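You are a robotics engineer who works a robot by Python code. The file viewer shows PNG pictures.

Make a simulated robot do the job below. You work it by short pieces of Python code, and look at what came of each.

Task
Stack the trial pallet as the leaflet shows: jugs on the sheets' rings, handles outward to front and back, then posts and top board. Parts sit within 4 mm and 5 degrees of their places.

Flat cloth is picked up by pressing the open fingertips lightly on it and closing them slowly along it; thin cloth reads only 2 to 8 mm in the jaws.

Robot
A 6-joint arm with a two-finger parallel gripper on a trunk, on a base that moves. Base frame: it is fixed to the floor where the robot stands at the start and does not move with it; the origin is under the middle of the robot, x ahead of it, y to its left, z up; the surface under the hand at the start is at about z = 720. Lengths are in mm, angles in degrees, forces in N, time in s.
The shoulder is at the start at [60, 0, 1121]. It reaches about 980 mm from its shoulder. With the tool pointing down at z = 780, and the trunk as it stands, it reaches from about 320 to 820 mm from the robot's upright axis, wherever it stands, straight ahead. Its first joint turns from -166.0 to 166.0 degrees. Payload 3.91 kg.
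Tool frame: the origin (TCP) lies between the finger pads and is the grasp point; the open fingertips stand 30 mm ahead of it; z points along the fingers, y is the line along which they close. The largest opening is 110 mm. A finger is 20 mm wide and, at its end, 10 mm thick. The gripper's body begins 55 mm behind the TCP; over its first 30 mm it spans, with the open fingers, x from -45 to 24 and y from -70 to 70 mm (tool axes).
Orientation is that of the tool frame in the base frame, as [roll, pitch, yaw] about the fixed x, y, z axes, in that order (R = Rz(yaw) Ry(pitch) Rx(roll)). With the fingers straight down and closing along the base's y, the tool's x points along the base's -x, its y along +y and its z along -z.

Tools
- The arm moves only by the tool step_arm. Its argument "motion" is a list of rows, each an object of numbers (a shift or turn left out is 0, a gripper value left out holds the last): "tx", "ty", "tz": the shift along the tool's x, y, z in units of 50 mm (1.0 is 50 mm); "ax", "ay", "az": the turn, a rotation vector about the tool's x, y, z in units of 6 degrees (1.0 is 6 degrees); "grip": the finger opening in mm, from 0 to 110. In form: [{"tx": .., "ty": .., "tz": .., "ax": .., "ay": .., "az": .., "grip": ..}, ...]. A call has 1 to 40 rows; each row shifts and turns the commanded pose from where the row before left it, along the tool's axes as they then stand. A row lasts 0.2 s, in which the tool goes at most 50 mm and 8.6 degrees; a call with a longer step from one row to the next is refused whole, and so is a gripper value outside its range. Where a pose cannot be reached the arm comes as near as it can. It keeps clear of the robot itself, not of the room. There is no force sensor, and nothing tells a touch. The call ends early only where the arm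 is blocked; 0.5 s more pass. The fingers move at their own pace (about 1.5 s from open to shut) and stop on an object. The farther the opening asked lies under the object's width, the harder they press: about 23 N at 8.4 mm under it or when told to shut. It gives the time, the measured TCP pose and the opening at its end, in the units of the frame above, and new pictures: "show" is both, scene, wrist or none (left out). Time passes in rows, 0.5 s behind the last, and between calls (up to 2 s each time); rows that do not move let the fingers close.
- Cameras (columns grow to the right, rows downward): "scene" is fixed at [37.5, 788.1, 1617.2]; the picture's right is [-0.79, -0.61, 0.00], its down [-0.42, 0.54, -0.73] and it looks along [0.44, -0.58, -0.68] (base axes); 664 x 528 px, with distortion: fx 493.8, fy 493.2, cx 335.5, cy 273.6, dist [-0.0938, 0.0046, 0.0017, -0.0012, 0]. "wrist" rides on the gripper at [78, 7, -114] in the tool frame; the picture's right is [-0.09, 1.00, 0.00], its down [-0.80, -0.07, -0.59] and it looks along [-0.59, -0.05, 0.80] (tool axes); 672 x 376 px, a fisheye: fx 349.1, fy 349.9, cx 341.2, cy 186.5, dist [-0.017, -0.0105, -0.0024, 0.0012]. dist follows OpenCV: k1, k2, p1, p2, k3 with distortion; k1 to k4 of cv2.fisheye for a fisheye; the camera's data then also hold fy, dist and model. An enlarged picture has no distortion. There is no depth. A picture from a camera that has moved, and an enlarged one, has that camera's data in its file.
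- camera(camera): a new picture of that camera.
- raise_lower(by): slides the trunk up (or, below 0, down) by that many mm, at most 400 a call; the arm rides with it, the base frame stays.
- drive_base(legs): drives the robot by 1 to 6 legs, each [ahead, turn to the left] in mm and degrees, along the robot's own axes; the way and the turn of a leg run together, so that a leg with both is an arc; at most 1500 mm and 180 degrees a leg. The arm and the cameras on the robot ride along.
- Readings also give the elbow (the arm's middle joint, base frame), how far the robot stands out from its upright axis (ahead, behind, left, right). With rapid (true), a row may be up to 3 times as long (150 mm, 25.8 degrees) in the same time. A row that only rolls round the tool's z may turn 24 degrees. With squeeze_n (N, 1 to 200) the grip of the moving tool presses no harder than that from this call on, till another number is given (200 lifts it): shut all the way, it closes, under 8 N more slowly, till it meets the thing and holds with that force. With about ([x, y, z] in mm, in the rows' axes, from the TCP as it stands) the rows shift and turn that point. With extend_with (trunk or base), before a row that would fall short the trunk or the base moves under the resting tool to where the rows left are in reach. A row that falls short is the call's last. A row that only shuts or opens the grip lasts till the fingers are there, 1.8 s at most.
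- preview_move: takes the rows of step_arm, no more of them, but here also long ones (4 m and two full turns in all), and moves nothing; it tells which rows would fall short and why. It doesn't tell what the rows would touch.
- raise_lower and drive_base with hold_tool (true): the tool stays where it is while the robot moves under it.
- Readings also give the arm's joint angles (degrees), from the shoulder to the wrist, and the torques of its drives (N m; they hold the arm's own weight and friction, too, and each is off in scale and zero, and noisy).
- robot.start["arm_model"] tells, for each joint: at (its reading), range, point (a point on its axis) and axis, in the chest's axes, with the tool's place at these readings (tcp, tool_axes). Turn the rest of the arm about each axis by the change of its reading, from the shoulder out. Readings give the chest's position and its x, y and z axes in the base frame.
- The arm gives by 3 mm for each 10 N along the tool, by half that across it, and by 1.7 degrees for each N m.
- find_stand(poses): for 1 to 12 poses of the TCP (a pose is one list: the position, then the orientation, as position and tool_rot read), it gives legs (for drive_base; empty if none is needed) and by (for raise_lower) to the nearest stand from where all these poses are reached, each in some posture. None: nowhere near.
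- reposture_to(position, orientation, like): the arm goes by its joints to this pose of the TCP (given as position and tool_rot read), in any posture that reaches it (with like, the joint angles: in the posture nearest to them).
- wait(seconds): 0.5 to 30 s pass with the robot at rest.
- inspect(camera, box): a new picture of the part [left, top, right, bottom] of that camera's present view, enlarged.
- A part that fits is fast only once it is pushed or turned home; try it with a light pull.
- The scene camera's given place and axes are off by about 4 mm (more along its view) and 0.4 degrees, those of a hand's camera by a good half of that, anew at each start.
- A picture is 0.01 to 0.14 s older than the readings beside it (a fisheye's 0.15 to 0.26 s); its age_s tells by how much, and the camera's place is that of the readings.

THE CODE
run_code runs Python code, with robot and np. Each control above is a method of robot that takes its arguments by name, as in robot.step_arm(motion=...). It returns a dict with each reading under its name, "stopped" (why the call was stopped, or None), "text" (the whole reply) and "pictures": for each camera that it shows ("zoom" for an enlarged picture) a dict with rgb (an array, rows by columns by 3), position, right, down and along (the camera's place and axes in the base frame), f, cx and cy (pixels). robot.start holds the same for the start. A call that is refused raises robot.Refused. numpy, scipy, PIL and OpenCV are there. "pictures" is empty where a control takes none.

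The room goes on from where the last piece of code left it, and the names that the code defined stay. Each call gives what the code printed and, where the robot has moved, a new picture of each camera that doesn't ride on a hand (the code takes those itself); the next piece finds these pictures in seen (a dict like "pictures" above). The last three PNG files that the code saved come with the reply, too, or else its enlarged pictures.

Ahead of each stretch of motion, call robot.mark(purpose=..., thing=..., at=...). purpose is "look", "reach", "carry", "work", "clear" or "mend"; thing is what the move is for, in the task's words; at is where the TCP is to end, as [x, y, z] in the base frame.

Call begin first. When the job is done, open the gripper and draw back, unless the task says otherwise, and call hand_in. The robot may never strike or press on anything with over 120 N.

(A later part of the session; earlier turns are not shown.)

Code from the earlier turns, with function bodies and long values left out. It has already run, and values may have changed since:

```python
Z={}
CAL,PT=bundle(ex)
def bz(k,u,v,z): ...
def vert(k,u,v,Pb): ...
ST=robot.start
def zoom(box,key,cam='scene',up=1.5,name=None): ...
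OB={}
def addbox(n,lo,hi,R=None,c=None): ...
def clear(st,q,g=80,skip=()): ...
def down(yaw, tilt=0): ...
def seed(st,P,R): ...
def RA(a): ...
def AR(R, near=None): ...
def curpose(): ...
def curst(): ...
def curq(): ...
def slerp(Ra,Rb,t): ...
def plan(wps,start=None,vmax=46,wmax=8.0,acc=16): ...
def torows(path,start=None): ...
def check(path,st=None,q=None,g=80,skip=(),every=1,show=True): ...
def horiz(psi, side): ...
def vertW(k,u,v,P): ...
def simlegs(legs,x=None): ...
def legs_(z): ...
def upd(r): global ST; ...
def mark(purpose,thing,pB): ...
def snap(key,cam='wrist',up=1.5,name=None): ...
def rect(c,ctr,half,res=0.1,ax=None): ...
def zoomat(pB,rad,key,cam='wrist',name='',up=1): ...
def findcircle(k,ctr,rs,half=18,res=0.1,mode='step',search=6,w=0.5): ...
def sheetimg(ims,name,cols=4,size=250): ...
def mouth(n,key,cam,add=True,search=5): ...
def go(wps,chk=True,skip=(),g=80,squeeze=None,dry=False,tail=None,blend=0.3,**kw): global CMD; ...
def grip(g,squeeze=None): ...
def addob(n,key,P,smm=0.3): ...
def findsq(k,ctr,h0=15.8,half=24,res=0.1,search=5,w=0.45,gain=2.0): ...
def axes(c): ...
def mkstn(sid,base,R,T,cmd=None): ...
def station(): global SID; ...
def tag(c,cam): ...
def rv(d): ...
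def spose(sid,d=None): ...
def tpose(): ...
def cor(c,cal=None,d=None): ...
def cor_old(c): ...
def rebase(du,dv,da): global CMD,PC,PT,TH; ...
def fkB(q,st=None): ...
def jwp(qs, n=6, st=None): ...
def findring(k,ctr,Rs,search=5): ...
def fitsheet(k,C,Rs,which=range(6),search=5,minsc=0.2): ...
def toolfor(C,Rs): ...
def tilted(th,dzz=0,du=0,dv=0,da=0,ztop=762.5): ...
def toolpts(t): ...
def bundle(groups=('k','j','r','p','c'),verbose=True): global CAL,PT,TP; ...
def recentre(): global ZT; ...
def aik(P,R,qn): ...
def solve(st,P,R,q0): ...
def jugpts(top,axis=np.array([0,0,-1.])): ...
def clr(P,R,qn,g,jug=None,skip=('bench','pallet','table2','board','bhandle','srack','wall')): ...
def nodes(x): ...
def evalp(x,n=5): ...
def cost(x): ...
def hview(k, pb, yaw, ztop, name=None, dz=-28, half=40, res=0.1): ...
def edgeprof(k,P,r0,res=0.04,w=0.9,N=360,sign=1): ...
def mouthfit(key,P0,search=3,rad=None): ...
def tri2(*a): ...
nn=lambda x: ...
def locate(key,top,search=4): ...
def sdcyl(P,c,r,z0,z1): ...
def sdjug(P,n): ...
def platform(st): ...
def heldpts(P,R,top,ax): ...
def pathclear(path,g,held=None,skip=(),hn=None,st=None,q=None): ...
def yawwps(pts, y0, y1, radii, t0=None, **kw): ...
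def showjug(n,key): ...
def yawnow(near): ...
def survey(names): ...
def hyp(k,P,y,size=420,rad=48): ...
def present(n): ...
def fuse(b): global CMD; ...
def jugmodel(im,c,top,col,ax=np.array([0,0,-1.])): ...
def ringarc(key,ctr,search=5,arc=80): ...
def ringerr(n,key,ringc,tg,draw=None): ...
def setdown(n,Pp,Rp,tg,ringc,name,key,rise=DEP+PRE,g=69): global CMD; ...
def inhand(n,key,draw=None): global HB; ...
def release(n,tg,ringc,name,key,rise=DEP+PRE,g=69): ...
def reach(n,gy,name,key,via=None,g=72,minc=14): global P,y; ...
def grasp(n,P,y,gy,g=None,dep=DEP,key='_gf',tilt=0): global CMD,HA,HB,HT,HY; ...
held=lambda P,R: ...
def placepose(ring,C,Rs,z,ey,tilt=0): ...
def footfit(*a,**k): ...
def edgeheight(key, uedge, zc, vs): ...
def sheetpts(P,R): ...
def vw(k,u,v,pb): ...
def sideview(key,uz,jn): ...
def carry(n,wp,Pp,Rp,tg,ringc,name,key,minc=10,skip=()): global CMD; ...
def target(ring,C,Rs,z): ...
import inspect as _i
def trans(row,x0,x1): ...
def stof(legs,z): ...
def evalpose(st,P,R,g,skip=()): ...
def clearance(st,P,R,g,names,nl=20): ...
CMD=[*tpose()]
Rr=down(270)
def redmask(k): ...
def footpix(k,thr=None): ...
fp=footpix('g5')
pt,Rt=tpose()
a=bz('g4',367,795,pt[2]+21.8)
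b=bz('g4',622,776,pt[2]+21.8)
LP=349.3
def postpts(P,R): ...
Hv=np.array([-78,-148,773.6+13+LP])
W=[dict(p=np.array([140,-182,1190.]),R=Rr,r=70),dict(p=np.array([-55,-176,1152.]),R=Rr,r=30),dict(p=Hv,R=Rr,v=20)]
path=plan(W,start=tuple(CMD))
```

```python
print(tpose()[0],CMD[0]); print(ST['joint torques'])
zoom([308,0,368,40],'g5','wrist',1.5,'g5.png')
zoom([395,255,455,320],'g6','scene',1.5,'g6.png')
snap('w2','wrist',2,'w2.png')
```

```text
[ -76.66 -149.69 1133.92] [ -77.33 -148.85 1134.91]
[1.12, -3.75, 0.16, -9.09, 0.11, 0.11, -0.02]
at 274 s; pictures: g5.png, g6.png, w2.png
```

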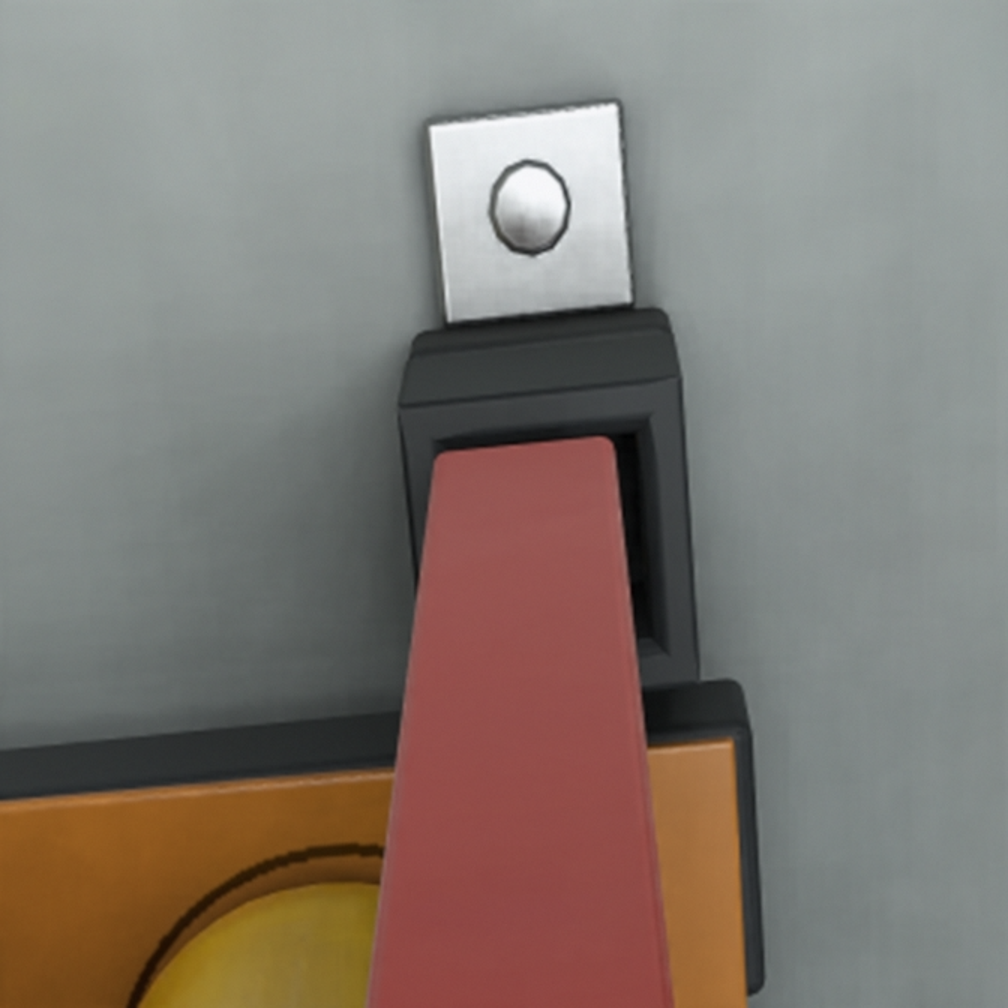

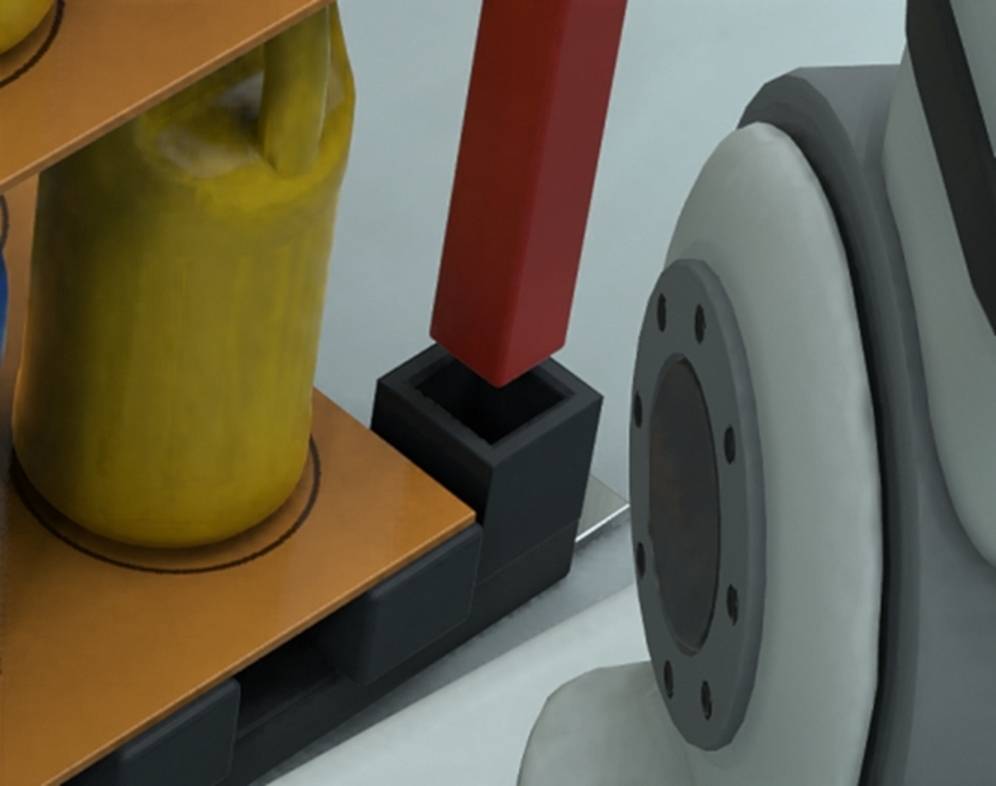

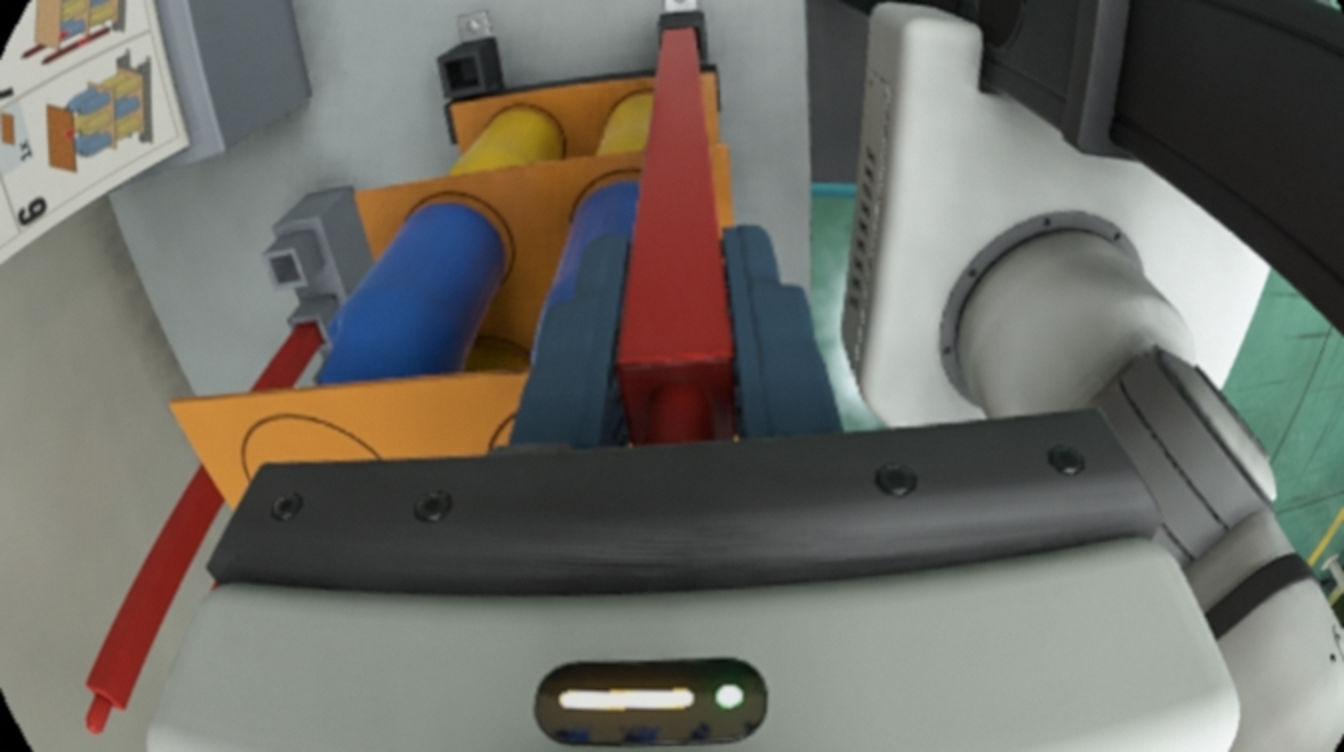

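```python
fp=footpix('g5'); print(fp)
pt,Rt=tpose()
s1=bz('g5',398.5,407,773.6); s2=bz('g5',680.5,376,773.6); print(s1,s2,np.linalg.norm(s1-s2))
sc=(s1+s2)/2+[0,np.linalg.norm(s1-s2)/2,0]
S=[bz('g6',u,v,773.6) for u,v in [(377,380),(494,465),(603,397)]]; print(S); sc2=(S[0]+S[2])/2
for zf in [782,784,786,788]:
    a=bz('g5',*fp[0],zf); b=bz('g5',*fp[1],zf)
    F=[bz('g6',u,v,zf) for u,v in [(429,335),(499,389),(565,347)]]
    print(zf,'wrist',(a+b)/2+[0,9.8,0]-sc,'scene',(F[0]+F[2])/2-sc2, 'pred z',pt[2]-LP)
print(sc,sc2,Rt)
```

```text
[(np.float64(435.47798616745195), np.float64(451.92868124342453)), (np.float64(612.2781914145882), np.float64(434.44509480690215))]
[ -61.66 -162.84  773.6 ] [ -93.32 -163.07  773.6 ] 31.653700496375915
[array([ -62.11, -131.93,  773.6 ]), array([ -93.61, -132.84,  773.6 ]), array([ -93.95, -163.8 ,  773.6 ])]
782 wrist [ 2.03 -2.26  8.4 ] scene [ 3.28 -4.    8.4 ] pred z 784.6219799492105
784 wrist [ 2.   -2.55 10.4 ] scene [ 2.   -2.32 10.4 ] pred z 784.6219799492105
786 wrist [ 1.96 -2.83 12.4 ] scene [ 0.72 -0.64 12.4 ] pred z 784.6219799492105
788 wrist [ 1.92 -3.12 14.4 ] scene [-0.56  1.05 14.4 ] pred z 784.6219799492105
[ -77.49 -147.13  773.6 ] [ -78.03 -147.87  773.6 ] [[-0. -1.  0.]
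 [-1.  0. -0.]
 [ 0. -0. -1.]]
at 274 s; pictures: none, as the robot has not moved
```

```python
LP=349.9
tgt=CMD[0]+[-2.0,2.5,-7.5]
mark('carry','post',np.array([-78,-148,738.5+LP]))
r=go([dict(p=tgt,R=CMD[1].copy(),v=6)],chk=False)
```

```text
t 274.6 stopped None pB [ -79.74 -145.32 1126.2 ] ang [-90.17   0.1   -0.1 ] grip 19.7 q [ 121.3  -15.1  127.5    0.    67.6 -125.6]
  read-cmd [-0.41  1.03 -1.21] [-0.07 -0.03 -0.1 ]
at 275 s; pictures: scene
```

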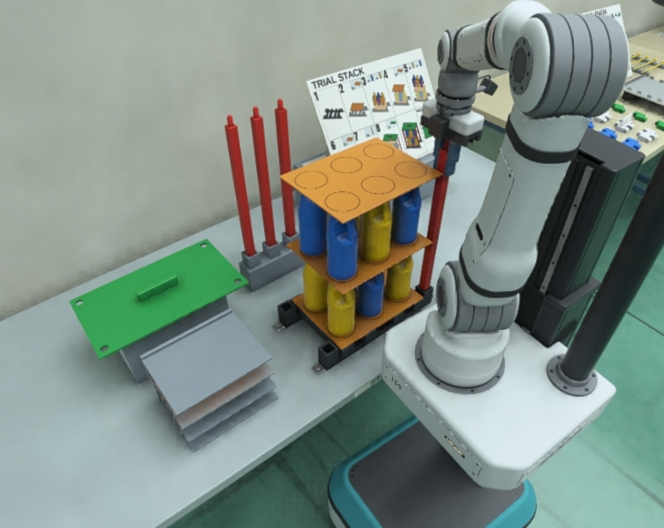

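```python
print(tpose()[0],CMD[0]); print(ST['joint torques'])
zoom([308,0,368,40],'g5','wrist',1.5,'g5.png')
zoom([395,255,455,320],'g6','scene',1.5,'g6.png')
print(footpix('g5'))
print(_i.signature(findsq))
```

```text
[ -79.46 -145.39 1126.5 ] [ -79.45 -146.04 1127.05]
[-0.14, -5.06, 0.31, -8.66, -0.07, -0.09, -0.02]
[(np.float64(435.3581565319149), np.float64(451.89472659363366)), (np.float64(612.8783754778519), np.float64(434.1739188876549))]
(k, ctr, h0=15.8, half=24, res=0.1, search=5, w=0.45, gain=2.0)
at 275 s; pictures: g5.png, g6.png
```

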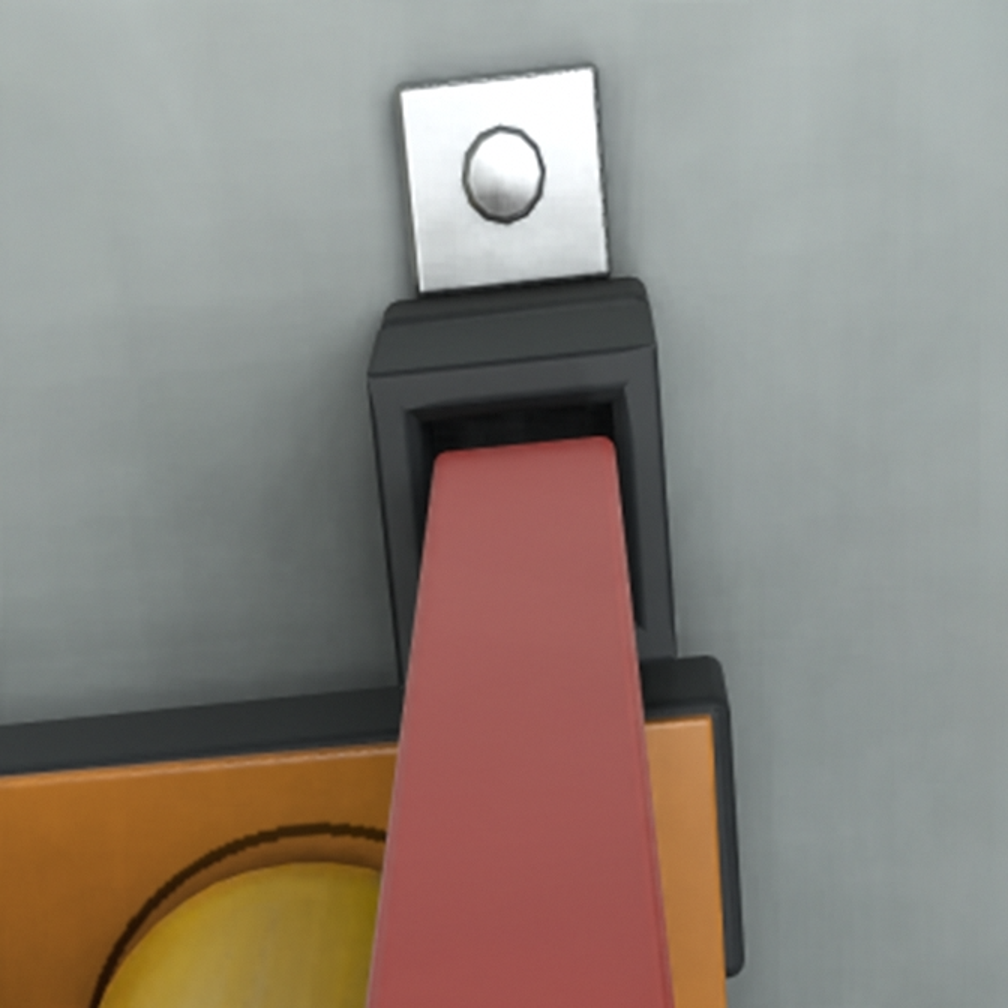

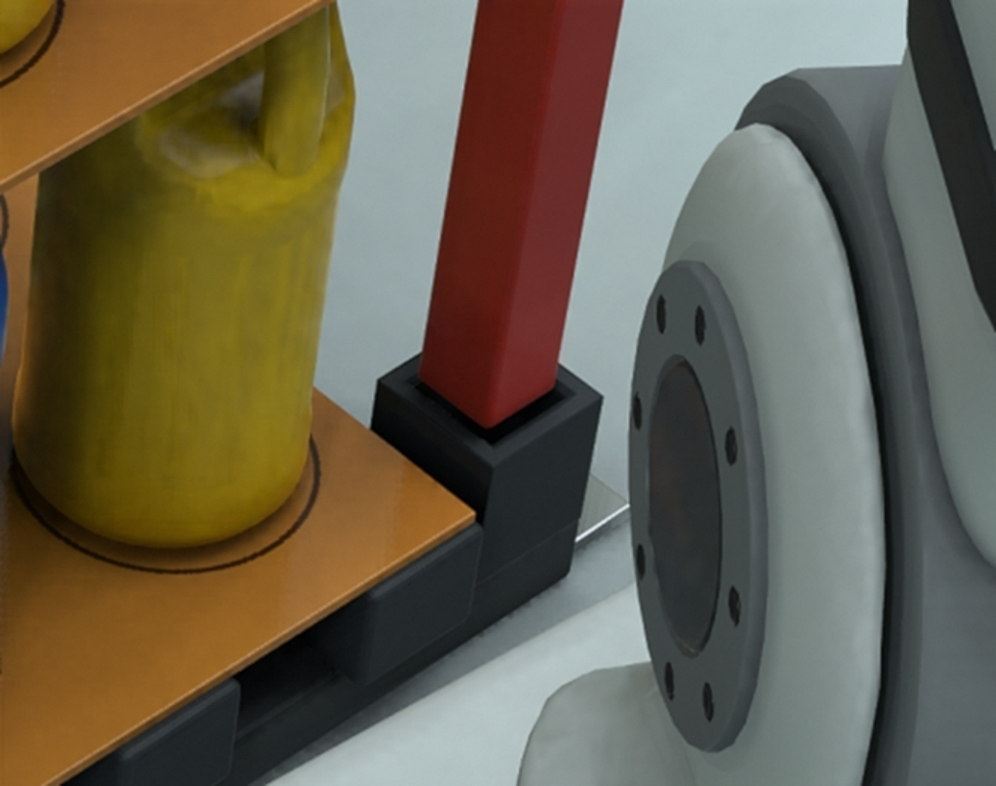

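```python
def footoff(k,c1,c2,zf,sgn=1):
    fp=footpix(k)
    s1=bz(k,*c1,773.6); s2=bz(k,*c2,773.6); w=np.linalg.norm(s1-s2)
    sc=(s1+s2)/2+[0,sgn*w/2,0]
    a=bz(k,*fp[0],zf); b=bz(k,*fp[1],zf)
    o=(a+b)/2+[0,sgn*9.8,0]-sc
    ang=np.degrees(np.arctan((b-a)[1]/(b-a)[0])-np.arctan((s2-s1)[1]/(s2-s1)[0]))
    print('sock w %.1f'%w,'foot w %.1f'%np.linalg.norm(a-b),'off',o,'yaw %.2f'%ang)
    return o
pt,Rt=tpose()
o=footoff('g5',(368,375),(655,343.5),pt[2]-LP)
F=[bz('g6',u,v,pt[2]-LP) for u,v in [(419,377),(489,431),(556,389)]]; print((F[0]+F[2])/2-sc2)
```

```text
sock w 31.6 foot w 19.6 off [-0.69  1.83  3.  ] yaw -0.44
[-0.49  1.72  3.  ]
at 275 s; pictures: none, as the robot has not moved
```

```python
p0=CMD[0].copy()
r=go([dict(p=p0+[0.5,-1.6,-1.5],R=CMD[1].copy(),v=3,r=1),dict(p=p0+[0.5,-1.6,-14],R=CMD[1].copy(),v=5)],chk=False)
```

```text
t 275.9 stopped None pB [ -79.15 -146.92 1112.3 ] ang [-90.17   0.1   -0.4 ] grip 19.7 q [ 121.2  -14.5  129.3   -0.2   65.  -125.5]
  read-cmd [-0.19  0.72 -0.75] [-0.35 -0.02 -0.07]
at 276 s; pictures: scene
```

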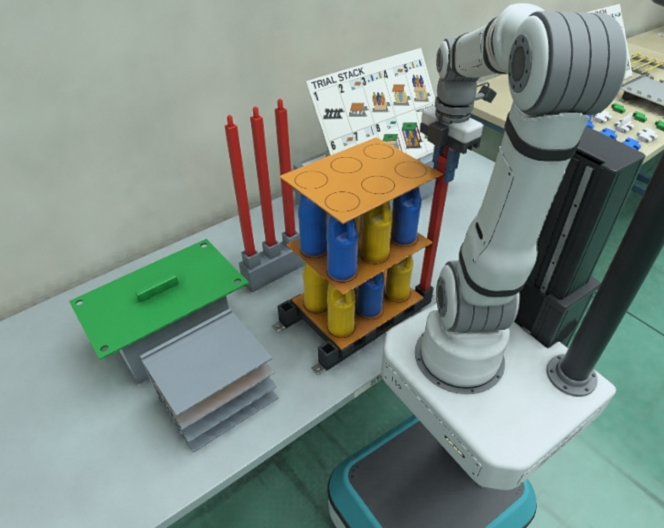

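```python
print(tpose()[0],CMD[0]); print(ST['joint torques'])
zoom([308,0,368,40],'g5','wrist',1.5,'g5.png')
zoom([395,255,455,320],'g6','scene',1.5,'g6.png')
zoom([270,20,410,230],'g4','wrist',1.5,'g4.png')
```

```text
[ -78.89 -146.79 1112.36] [ -79.01 -147.42 1112.82]
[0.58, -4.09, 0.34, -8.41, 0.28, 0.13, -0.07]
at 276 s; pictures: g5.png, g6.png, g4.png
```

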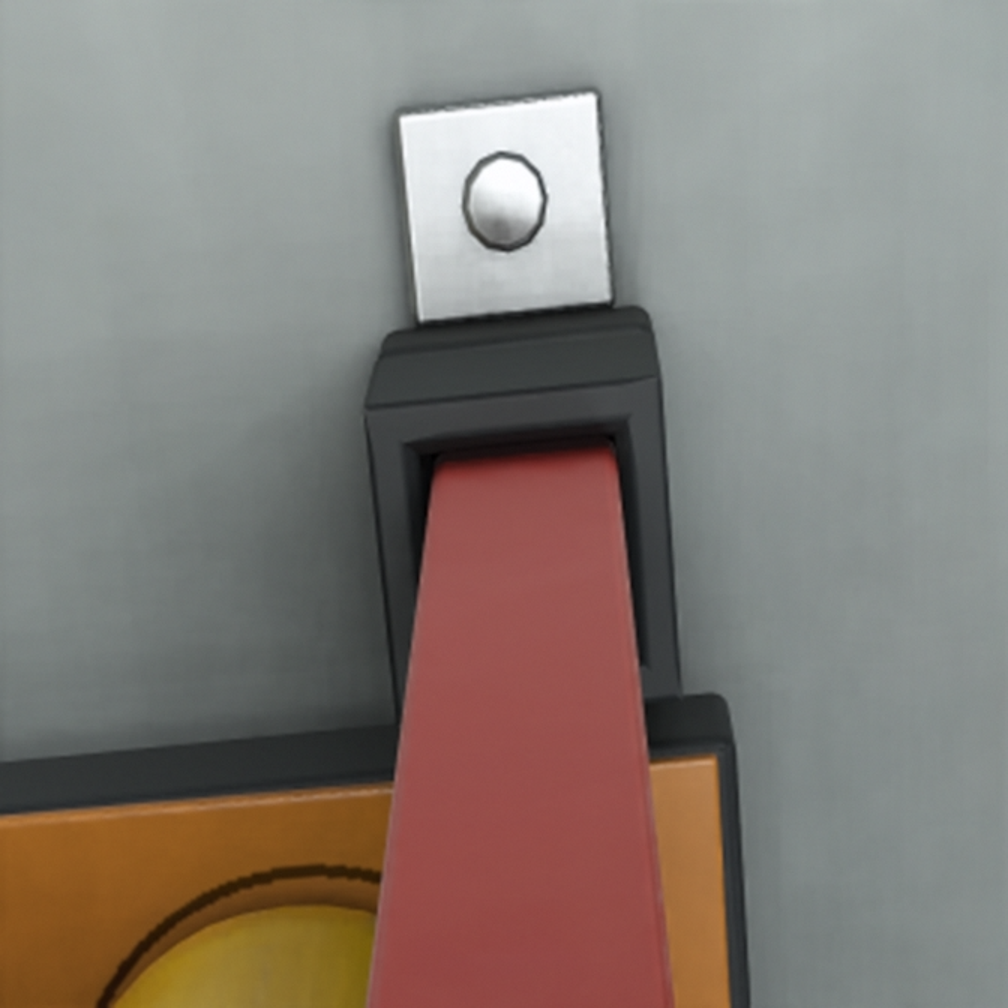

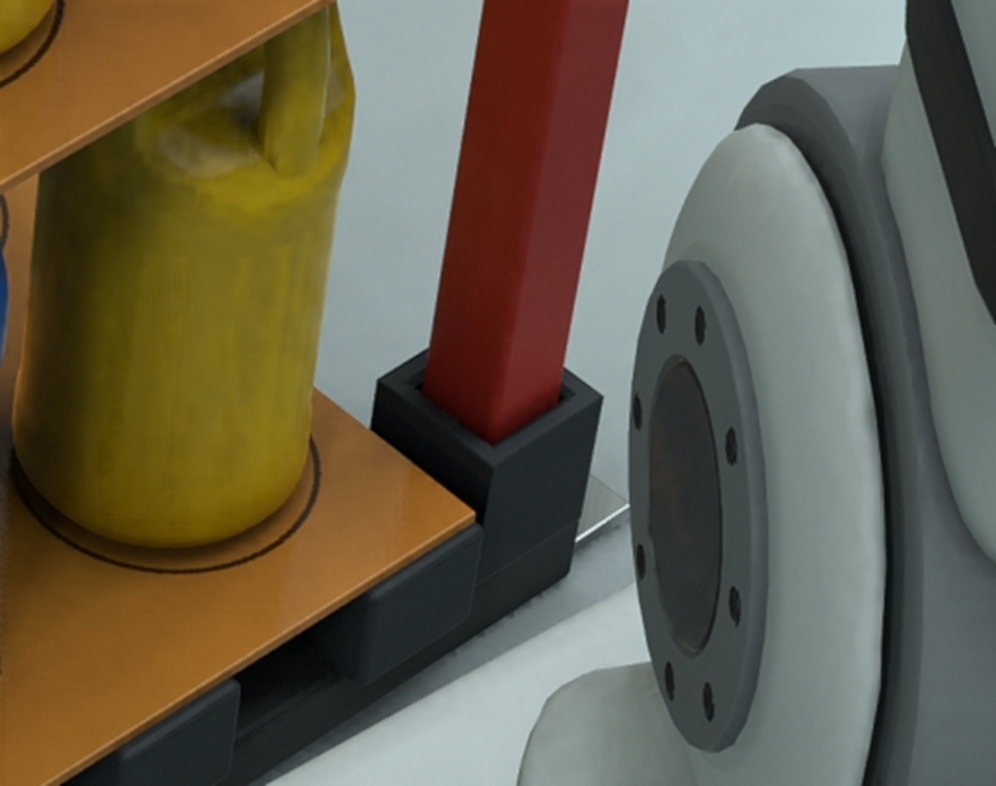

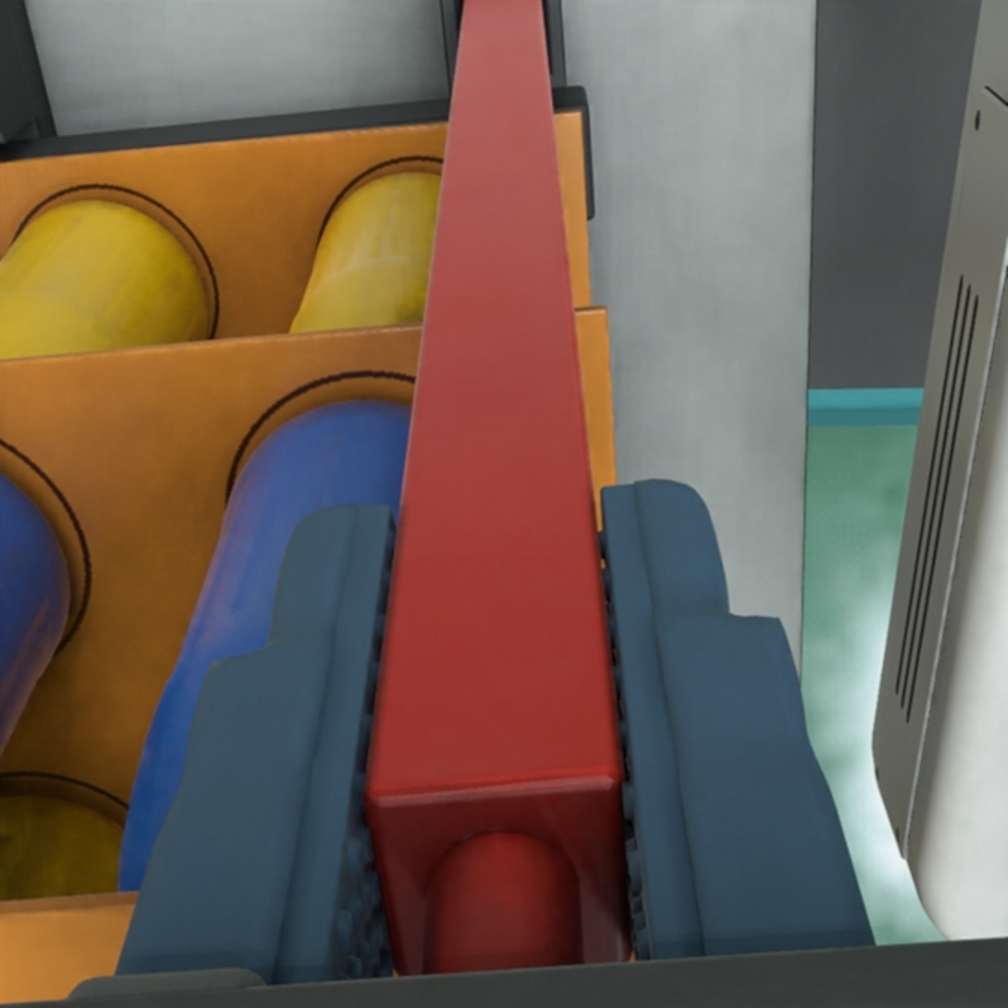

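```python
p0=CMD[0].copy()
tgt=np.array([p0[0]+0.4,p0[1]-0.6,738.5+LP-4.5])
mark('work','post',tgt)
r=go([dict(p=tgt+[0,0,8],R=CMD[1].copy(),v=9),dict(p=tgt,R=CMD[1].copy(),v=4)],chk=False)
print(ST['joint torques'])
```

```text
t 277.2 stopped None pB [ -77.32 -148.53 1088.5 ] ang [-90.17   0.1    0.1 ] grip 19.7 q [ 121.5  -12.6  131.7    0.    60.9 -125.8]
  read-cmd [ 1.3  -0.51  4.6 ] [ 0.25 -0.02 -0.05]
[1.02, -1.11, 0.26, -4.24, 0.1, -0.28, -0.07]
at 277 s; pictures: scene
```

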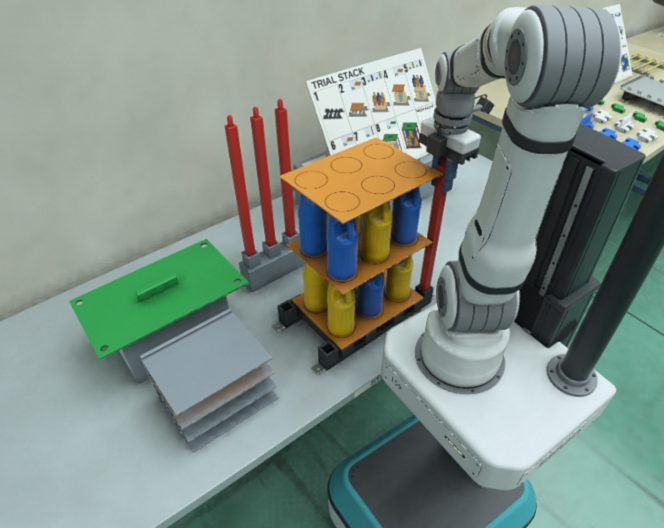

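```python
print(tpose()[0],CMD[0]); print(ST['joint torques'])
zoom([400,110,490,200],'g6','scene',1.5,'g6.png')
zoom([270,20,410,230],'g4','wrist',1.5,'g4.png')
```

```text
[ -77.44 -148.24 1088.49] [ -78.22 -148.18 1085.28]
[1.02, -1.11, 0.26, -4.24, 0.1, -0.28, -0.07]
at 277 s; pictures: g6.png, g4.png
```

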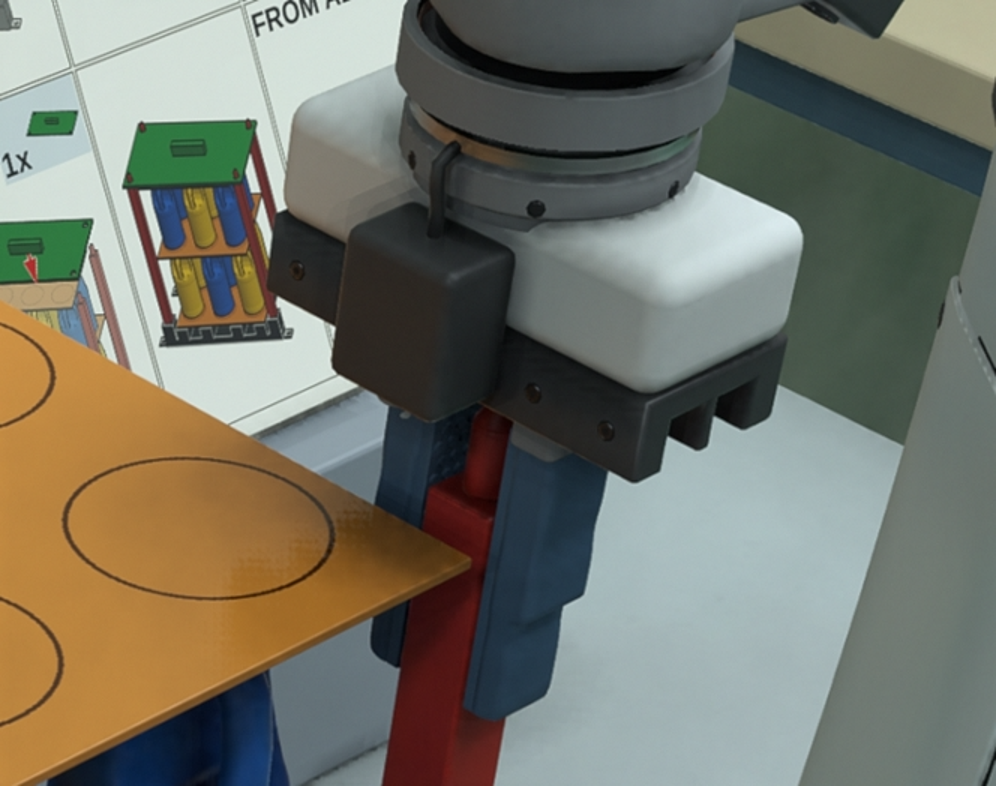

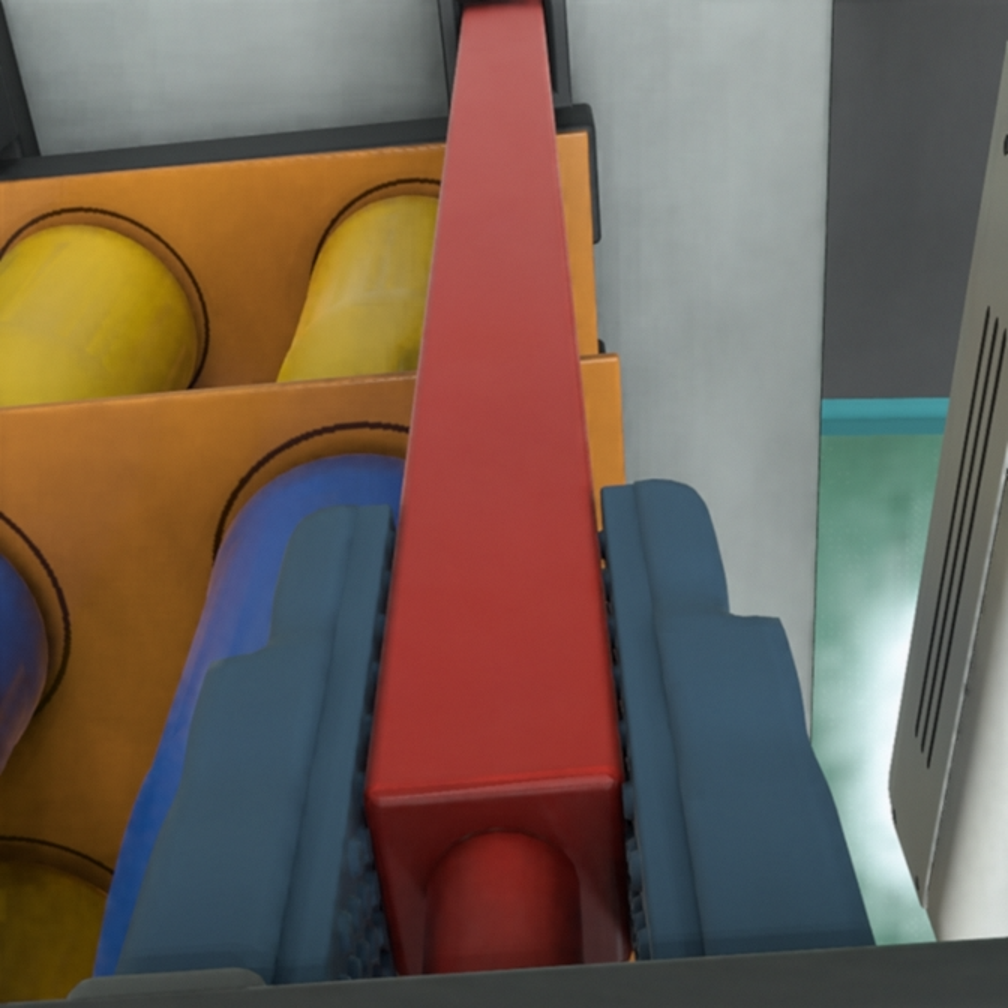

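```python
def rel(dp,v=4,g=None,squeeze=None):
    w=dict(p=CMD[0]+np.array(dp,float),R=CMD[1].copy(),v=v)
    if g is not None: w['g']=g
    r=go([w],chk=False,blend=0,squeeze=squeeze); print('   torques',ST['joint torques']); return r
CMD[0]=np.array([-78.4,-148.1,1083.9])
rel([0,0,-5])
zp=tpose()[0][2]; print('pressed z',zp)
rel([0,0,12.5],v=6)
print('pulled z',tpose()[0][2],CMD[0])
```

```text
t 277.8 stopped None pB [ -77.73 -148.12 1088.4 ] ang [-90.17   0.2   -0.1 ] grip 19.7 q [ 121.5  -12.7  131.8    0.1   60.8 -125.8]
  read-cmd [ 0.67 -0.02  9.5 ] [-0.02 -0.11 -0.03]
   torques [0.48, 1.48, 0.57, -0.89, 0.02, -0.47, -0.09]
pressed z 1088.4049757409962
t 278.8 stopped None pB [ -77.5  -147.34 1090.4 ] ang [-90.17   0.    -0.2 ] grip 19.7 q [ 121.2  -13.1  131.5   -0.1   61.5 -125.5]
  read-cmd [ 0.9   0.76 -1.  ] [-0.12  0.09 -0.03]
   torques [0.68, -4.64, 0.49, -8.88, 0.12, 0.12, -0.12]
pulled z 1091.3016517450412 [ -78.4 -148.1 1091.4]
at 279 s; pictures: scene
```

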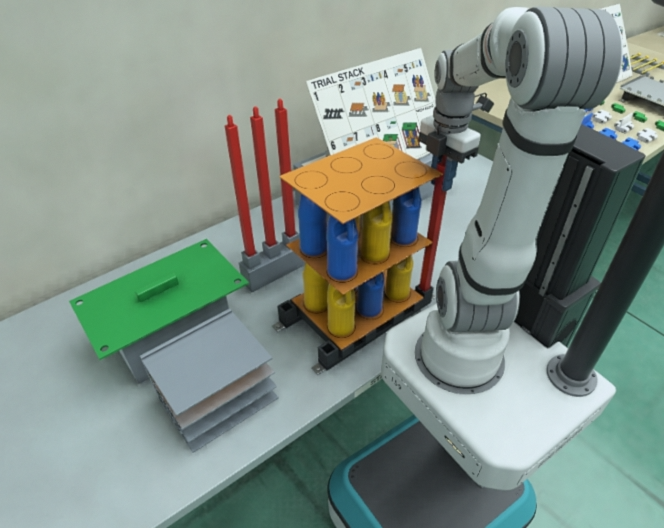

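```python
rel([0,0,-21],v=6)
print('pressed z',tpose()[0][2])
zoom([270,20,410,230],'g4','wrist',1.5,'g4.png')
```

```text
t 280.1 stopped None pB [ -79.58 -149.39 1079.9 ] ang [-90.17   0.2   -0.3 ] grip 19.2 q [ 121.6  -12.2  132.7   -0.2   59.2 -125.9]
  read-cmd [-1.18 -1.29  9.5 ] [-0.22 -0.11 -0.03]
   torques [0.65, 3.07, 0.71, 0.29, 0.2, -0.29, -0.1]
pressed z 1080.1597948548892
at 280 s; pictures: scene, g4.png
```

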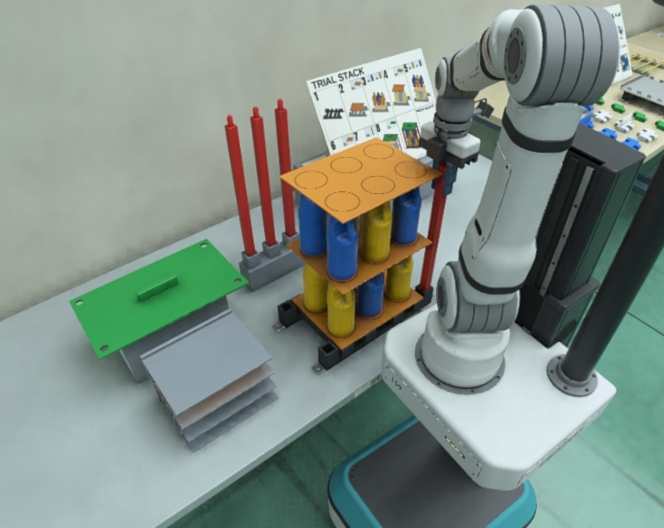

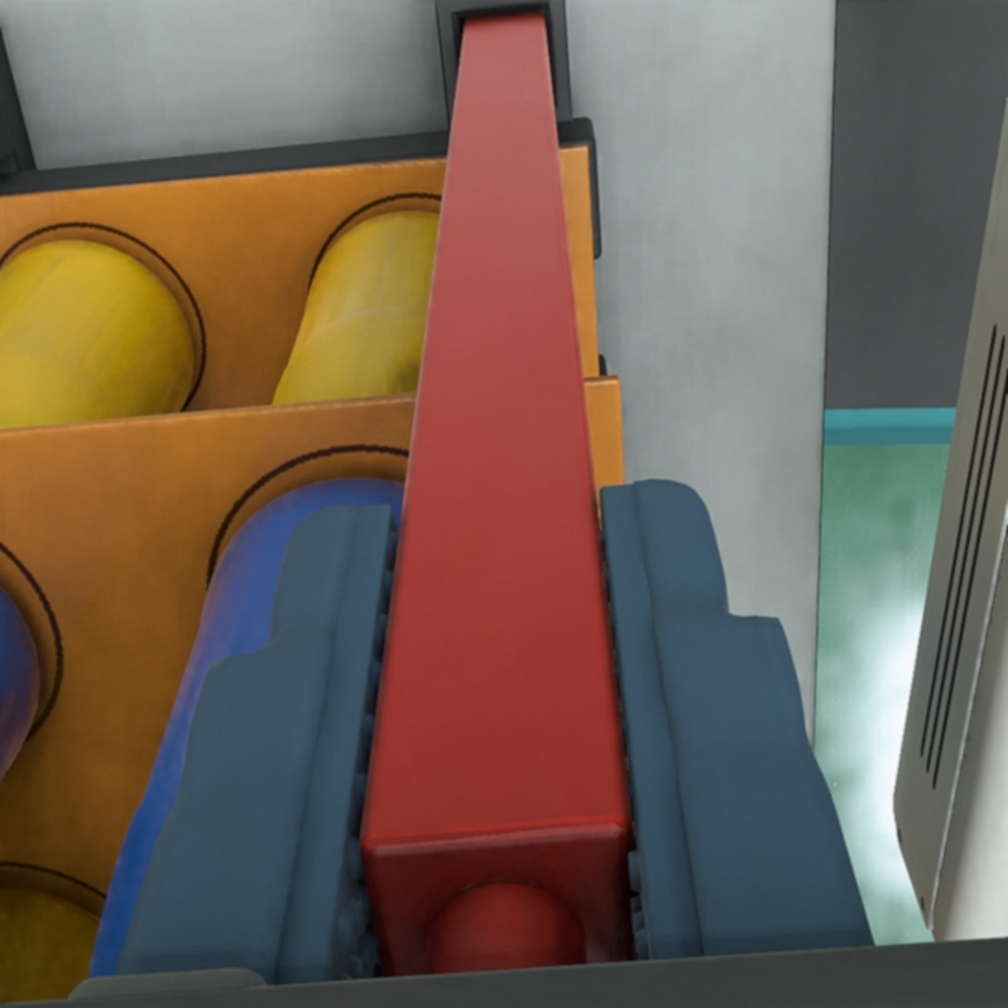

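```python
zoom([395,255,455,320],'g6','scene',1.5,'g6.png')
print('socket top',vert('g6',494,465,np.array([-93.8,-132.2,770])),'base line',vert('g6',477,585,np.array([-93.8,-132.2,740])),vert('g6',578,520,np.array([-93.8,-163.8,740])))
zoom([400,110,490,200],'g7','scene',1.5,'g7.png')
snap('w2','wrist',2,'w2.png')
```

```text
socket top [ -93.99 -132.34  774.21] base line [ -94.57 -132.78  739.82] [ -93.61 -163.66  737.9 ]
at 280 s; pictures: g6.png, g7.png, w2.png
```

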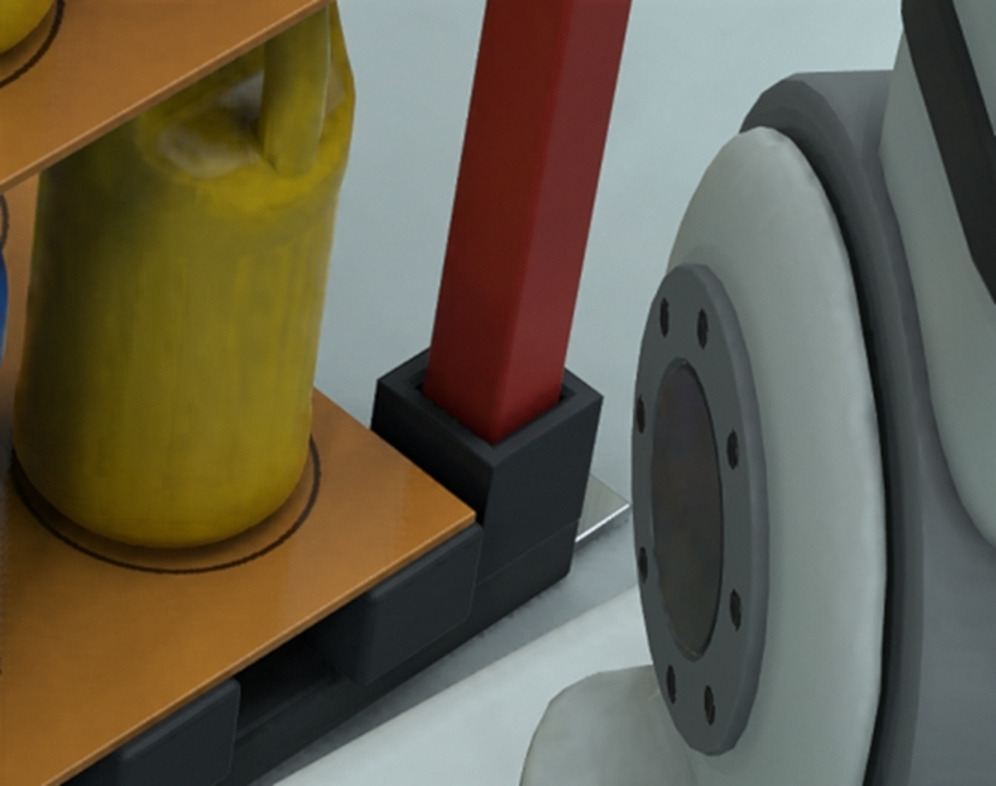

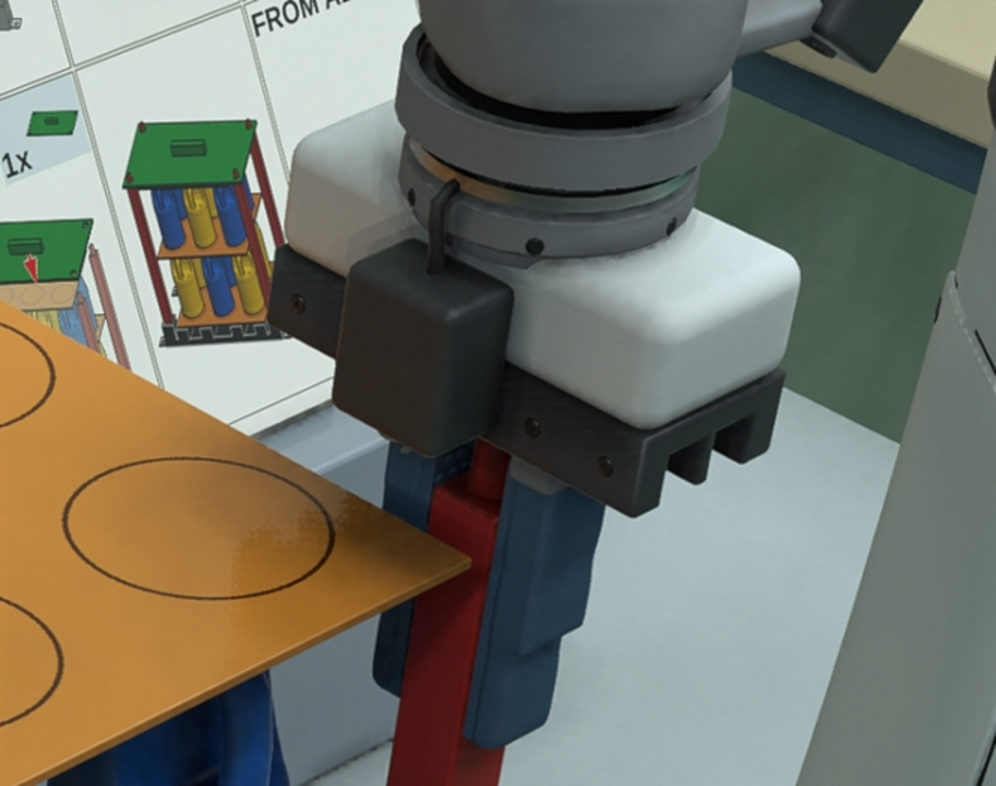

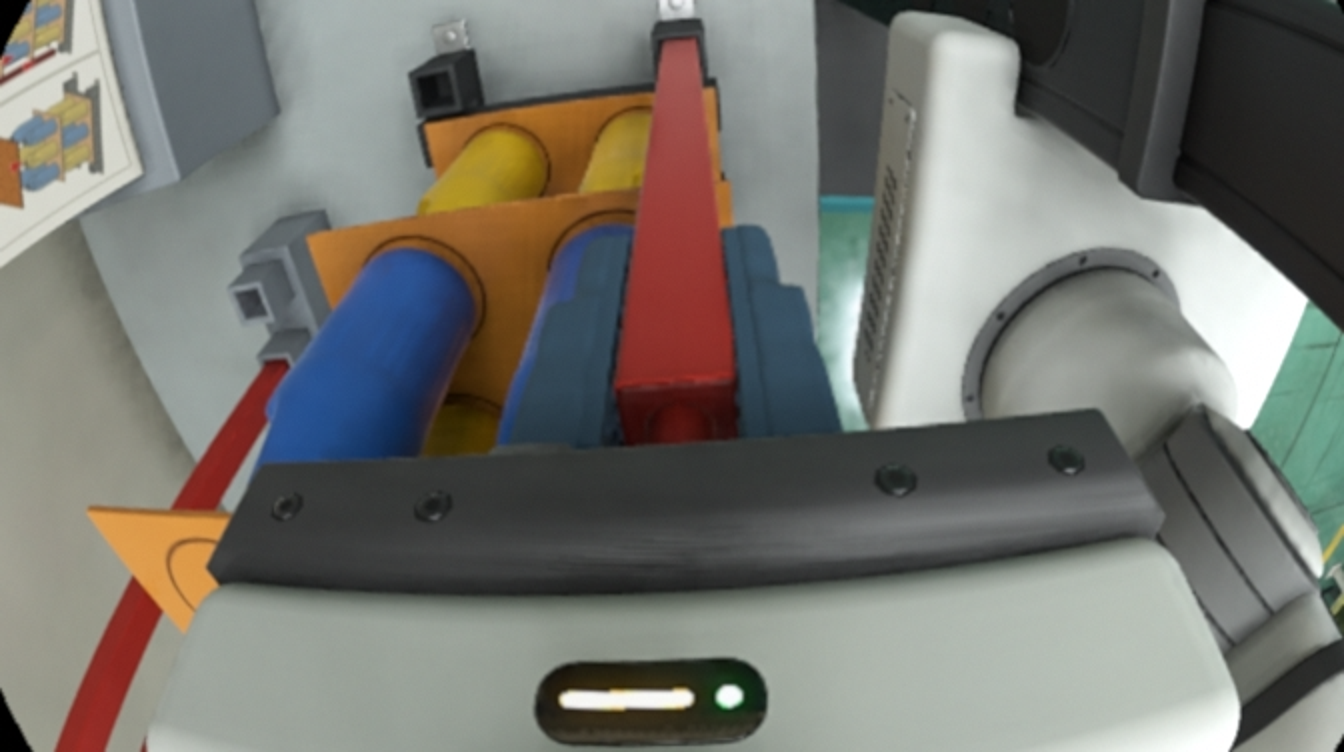

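```python
mark('clear','post',np.array([-78,-148,1180.]))
rel([0.6,0.4,8.8],v=8)
grip(40)
print(tpose()[0],CMD[0])
```

```text
t 280.7 stopped None pB [ -77.94 -148.07 1079.9 ] ang [-90.37   0.2   -0.4 ] grip 19.5 q [ 121.3  -12.4  132.7   -0.4   59.4 -125.4]
  read-cmd [-0.14 -0.37  0.7 ] [-0.32 -0.11 -0.23]
   torques [-0.37, -4.55, 0.53, -7.04, 0.21, 0.17, 0.0]
t 281.5 stopped None pB [ -77.02 -148.05 1077.9 ] ang [-90.17  -0.    -0.1 ] grip 39.3 q [ 121.3  -12.1  132.8   -0.1   59.2 -125.5]
[ -77.42 -147.68 1078.74] [ -77.8 -147.7 1079.2]
at 282 s; pictures: scene
```

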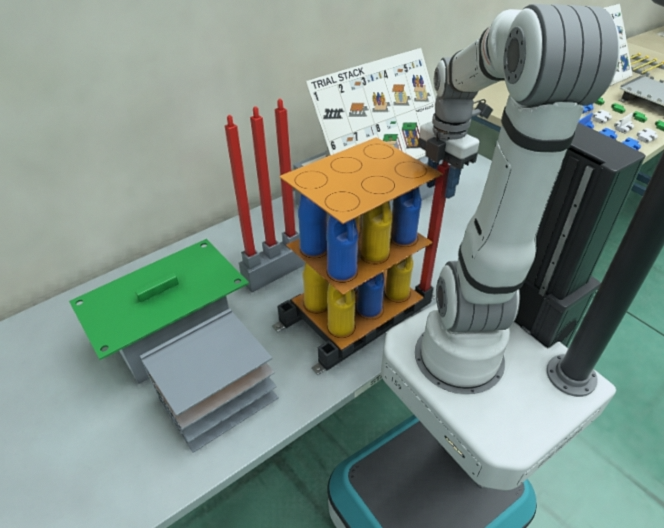

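```python
zoom([270,20,410,230],'g4','wrist',1.5,'g4.png')
zoom([215,80,325,150],'ps1','scene',1.5,'ps1.png')
addbox('PNR',[-88,-158,738],[-68,-138,1133])
CMD[0]=(CMD[0]+tpose()[0])/2
G=np.array([239.8,20.0,1139.])
W=[dict(p=np.array([CMD[0][0],CMD[0][1],1185.]),R=Rr,r=18,v=35),dict(p=np.array([G[0],G[1],1244.]),R=Rr,r=25),dict(p=G+[0,0,30],R=Rr,v=35),dict(p=G,R=Rr,v=20)]
path=plan(W,start=tuple(CMD))
o=pathclear(path,40)
for p in path: print(np.round(p[0]))
```

```text
rows 16 ikerr 0.0 qmin [  86.  -16.   69.   -0.   61. -126.] qmax [121.  22. 131.  -0.  90. -90.] 
 clear 9:PNR 9:PNR 9:PNR 21:PNR 31 61 69 76 82 40 21:post2 18:post2 9:post2 9:post2 9:post2 8:post2
[ -78. -148. 1091.]
[ -78. -148. 1119.]
[ -78. -148. 1153.]
[ -69. -143. 1185.]
[ -32. -123. 1194.]
[   8. -102. 1201.]
[  48.  -81. 1208.]
[  88.  -60. 1216.]
[ 128.  -39. 1223.]
[ 168.  -18. 1231.]
[ 208.    3. 1238.]
[ 238.   19. 1230.]
[ 240.   20. 1195.]
[ 240.   20. 1170.]
[ 240.   20. 1150.]
[ 240.   20. 1139.]
at 282 s; pictures: g4.png, ps1.png
```

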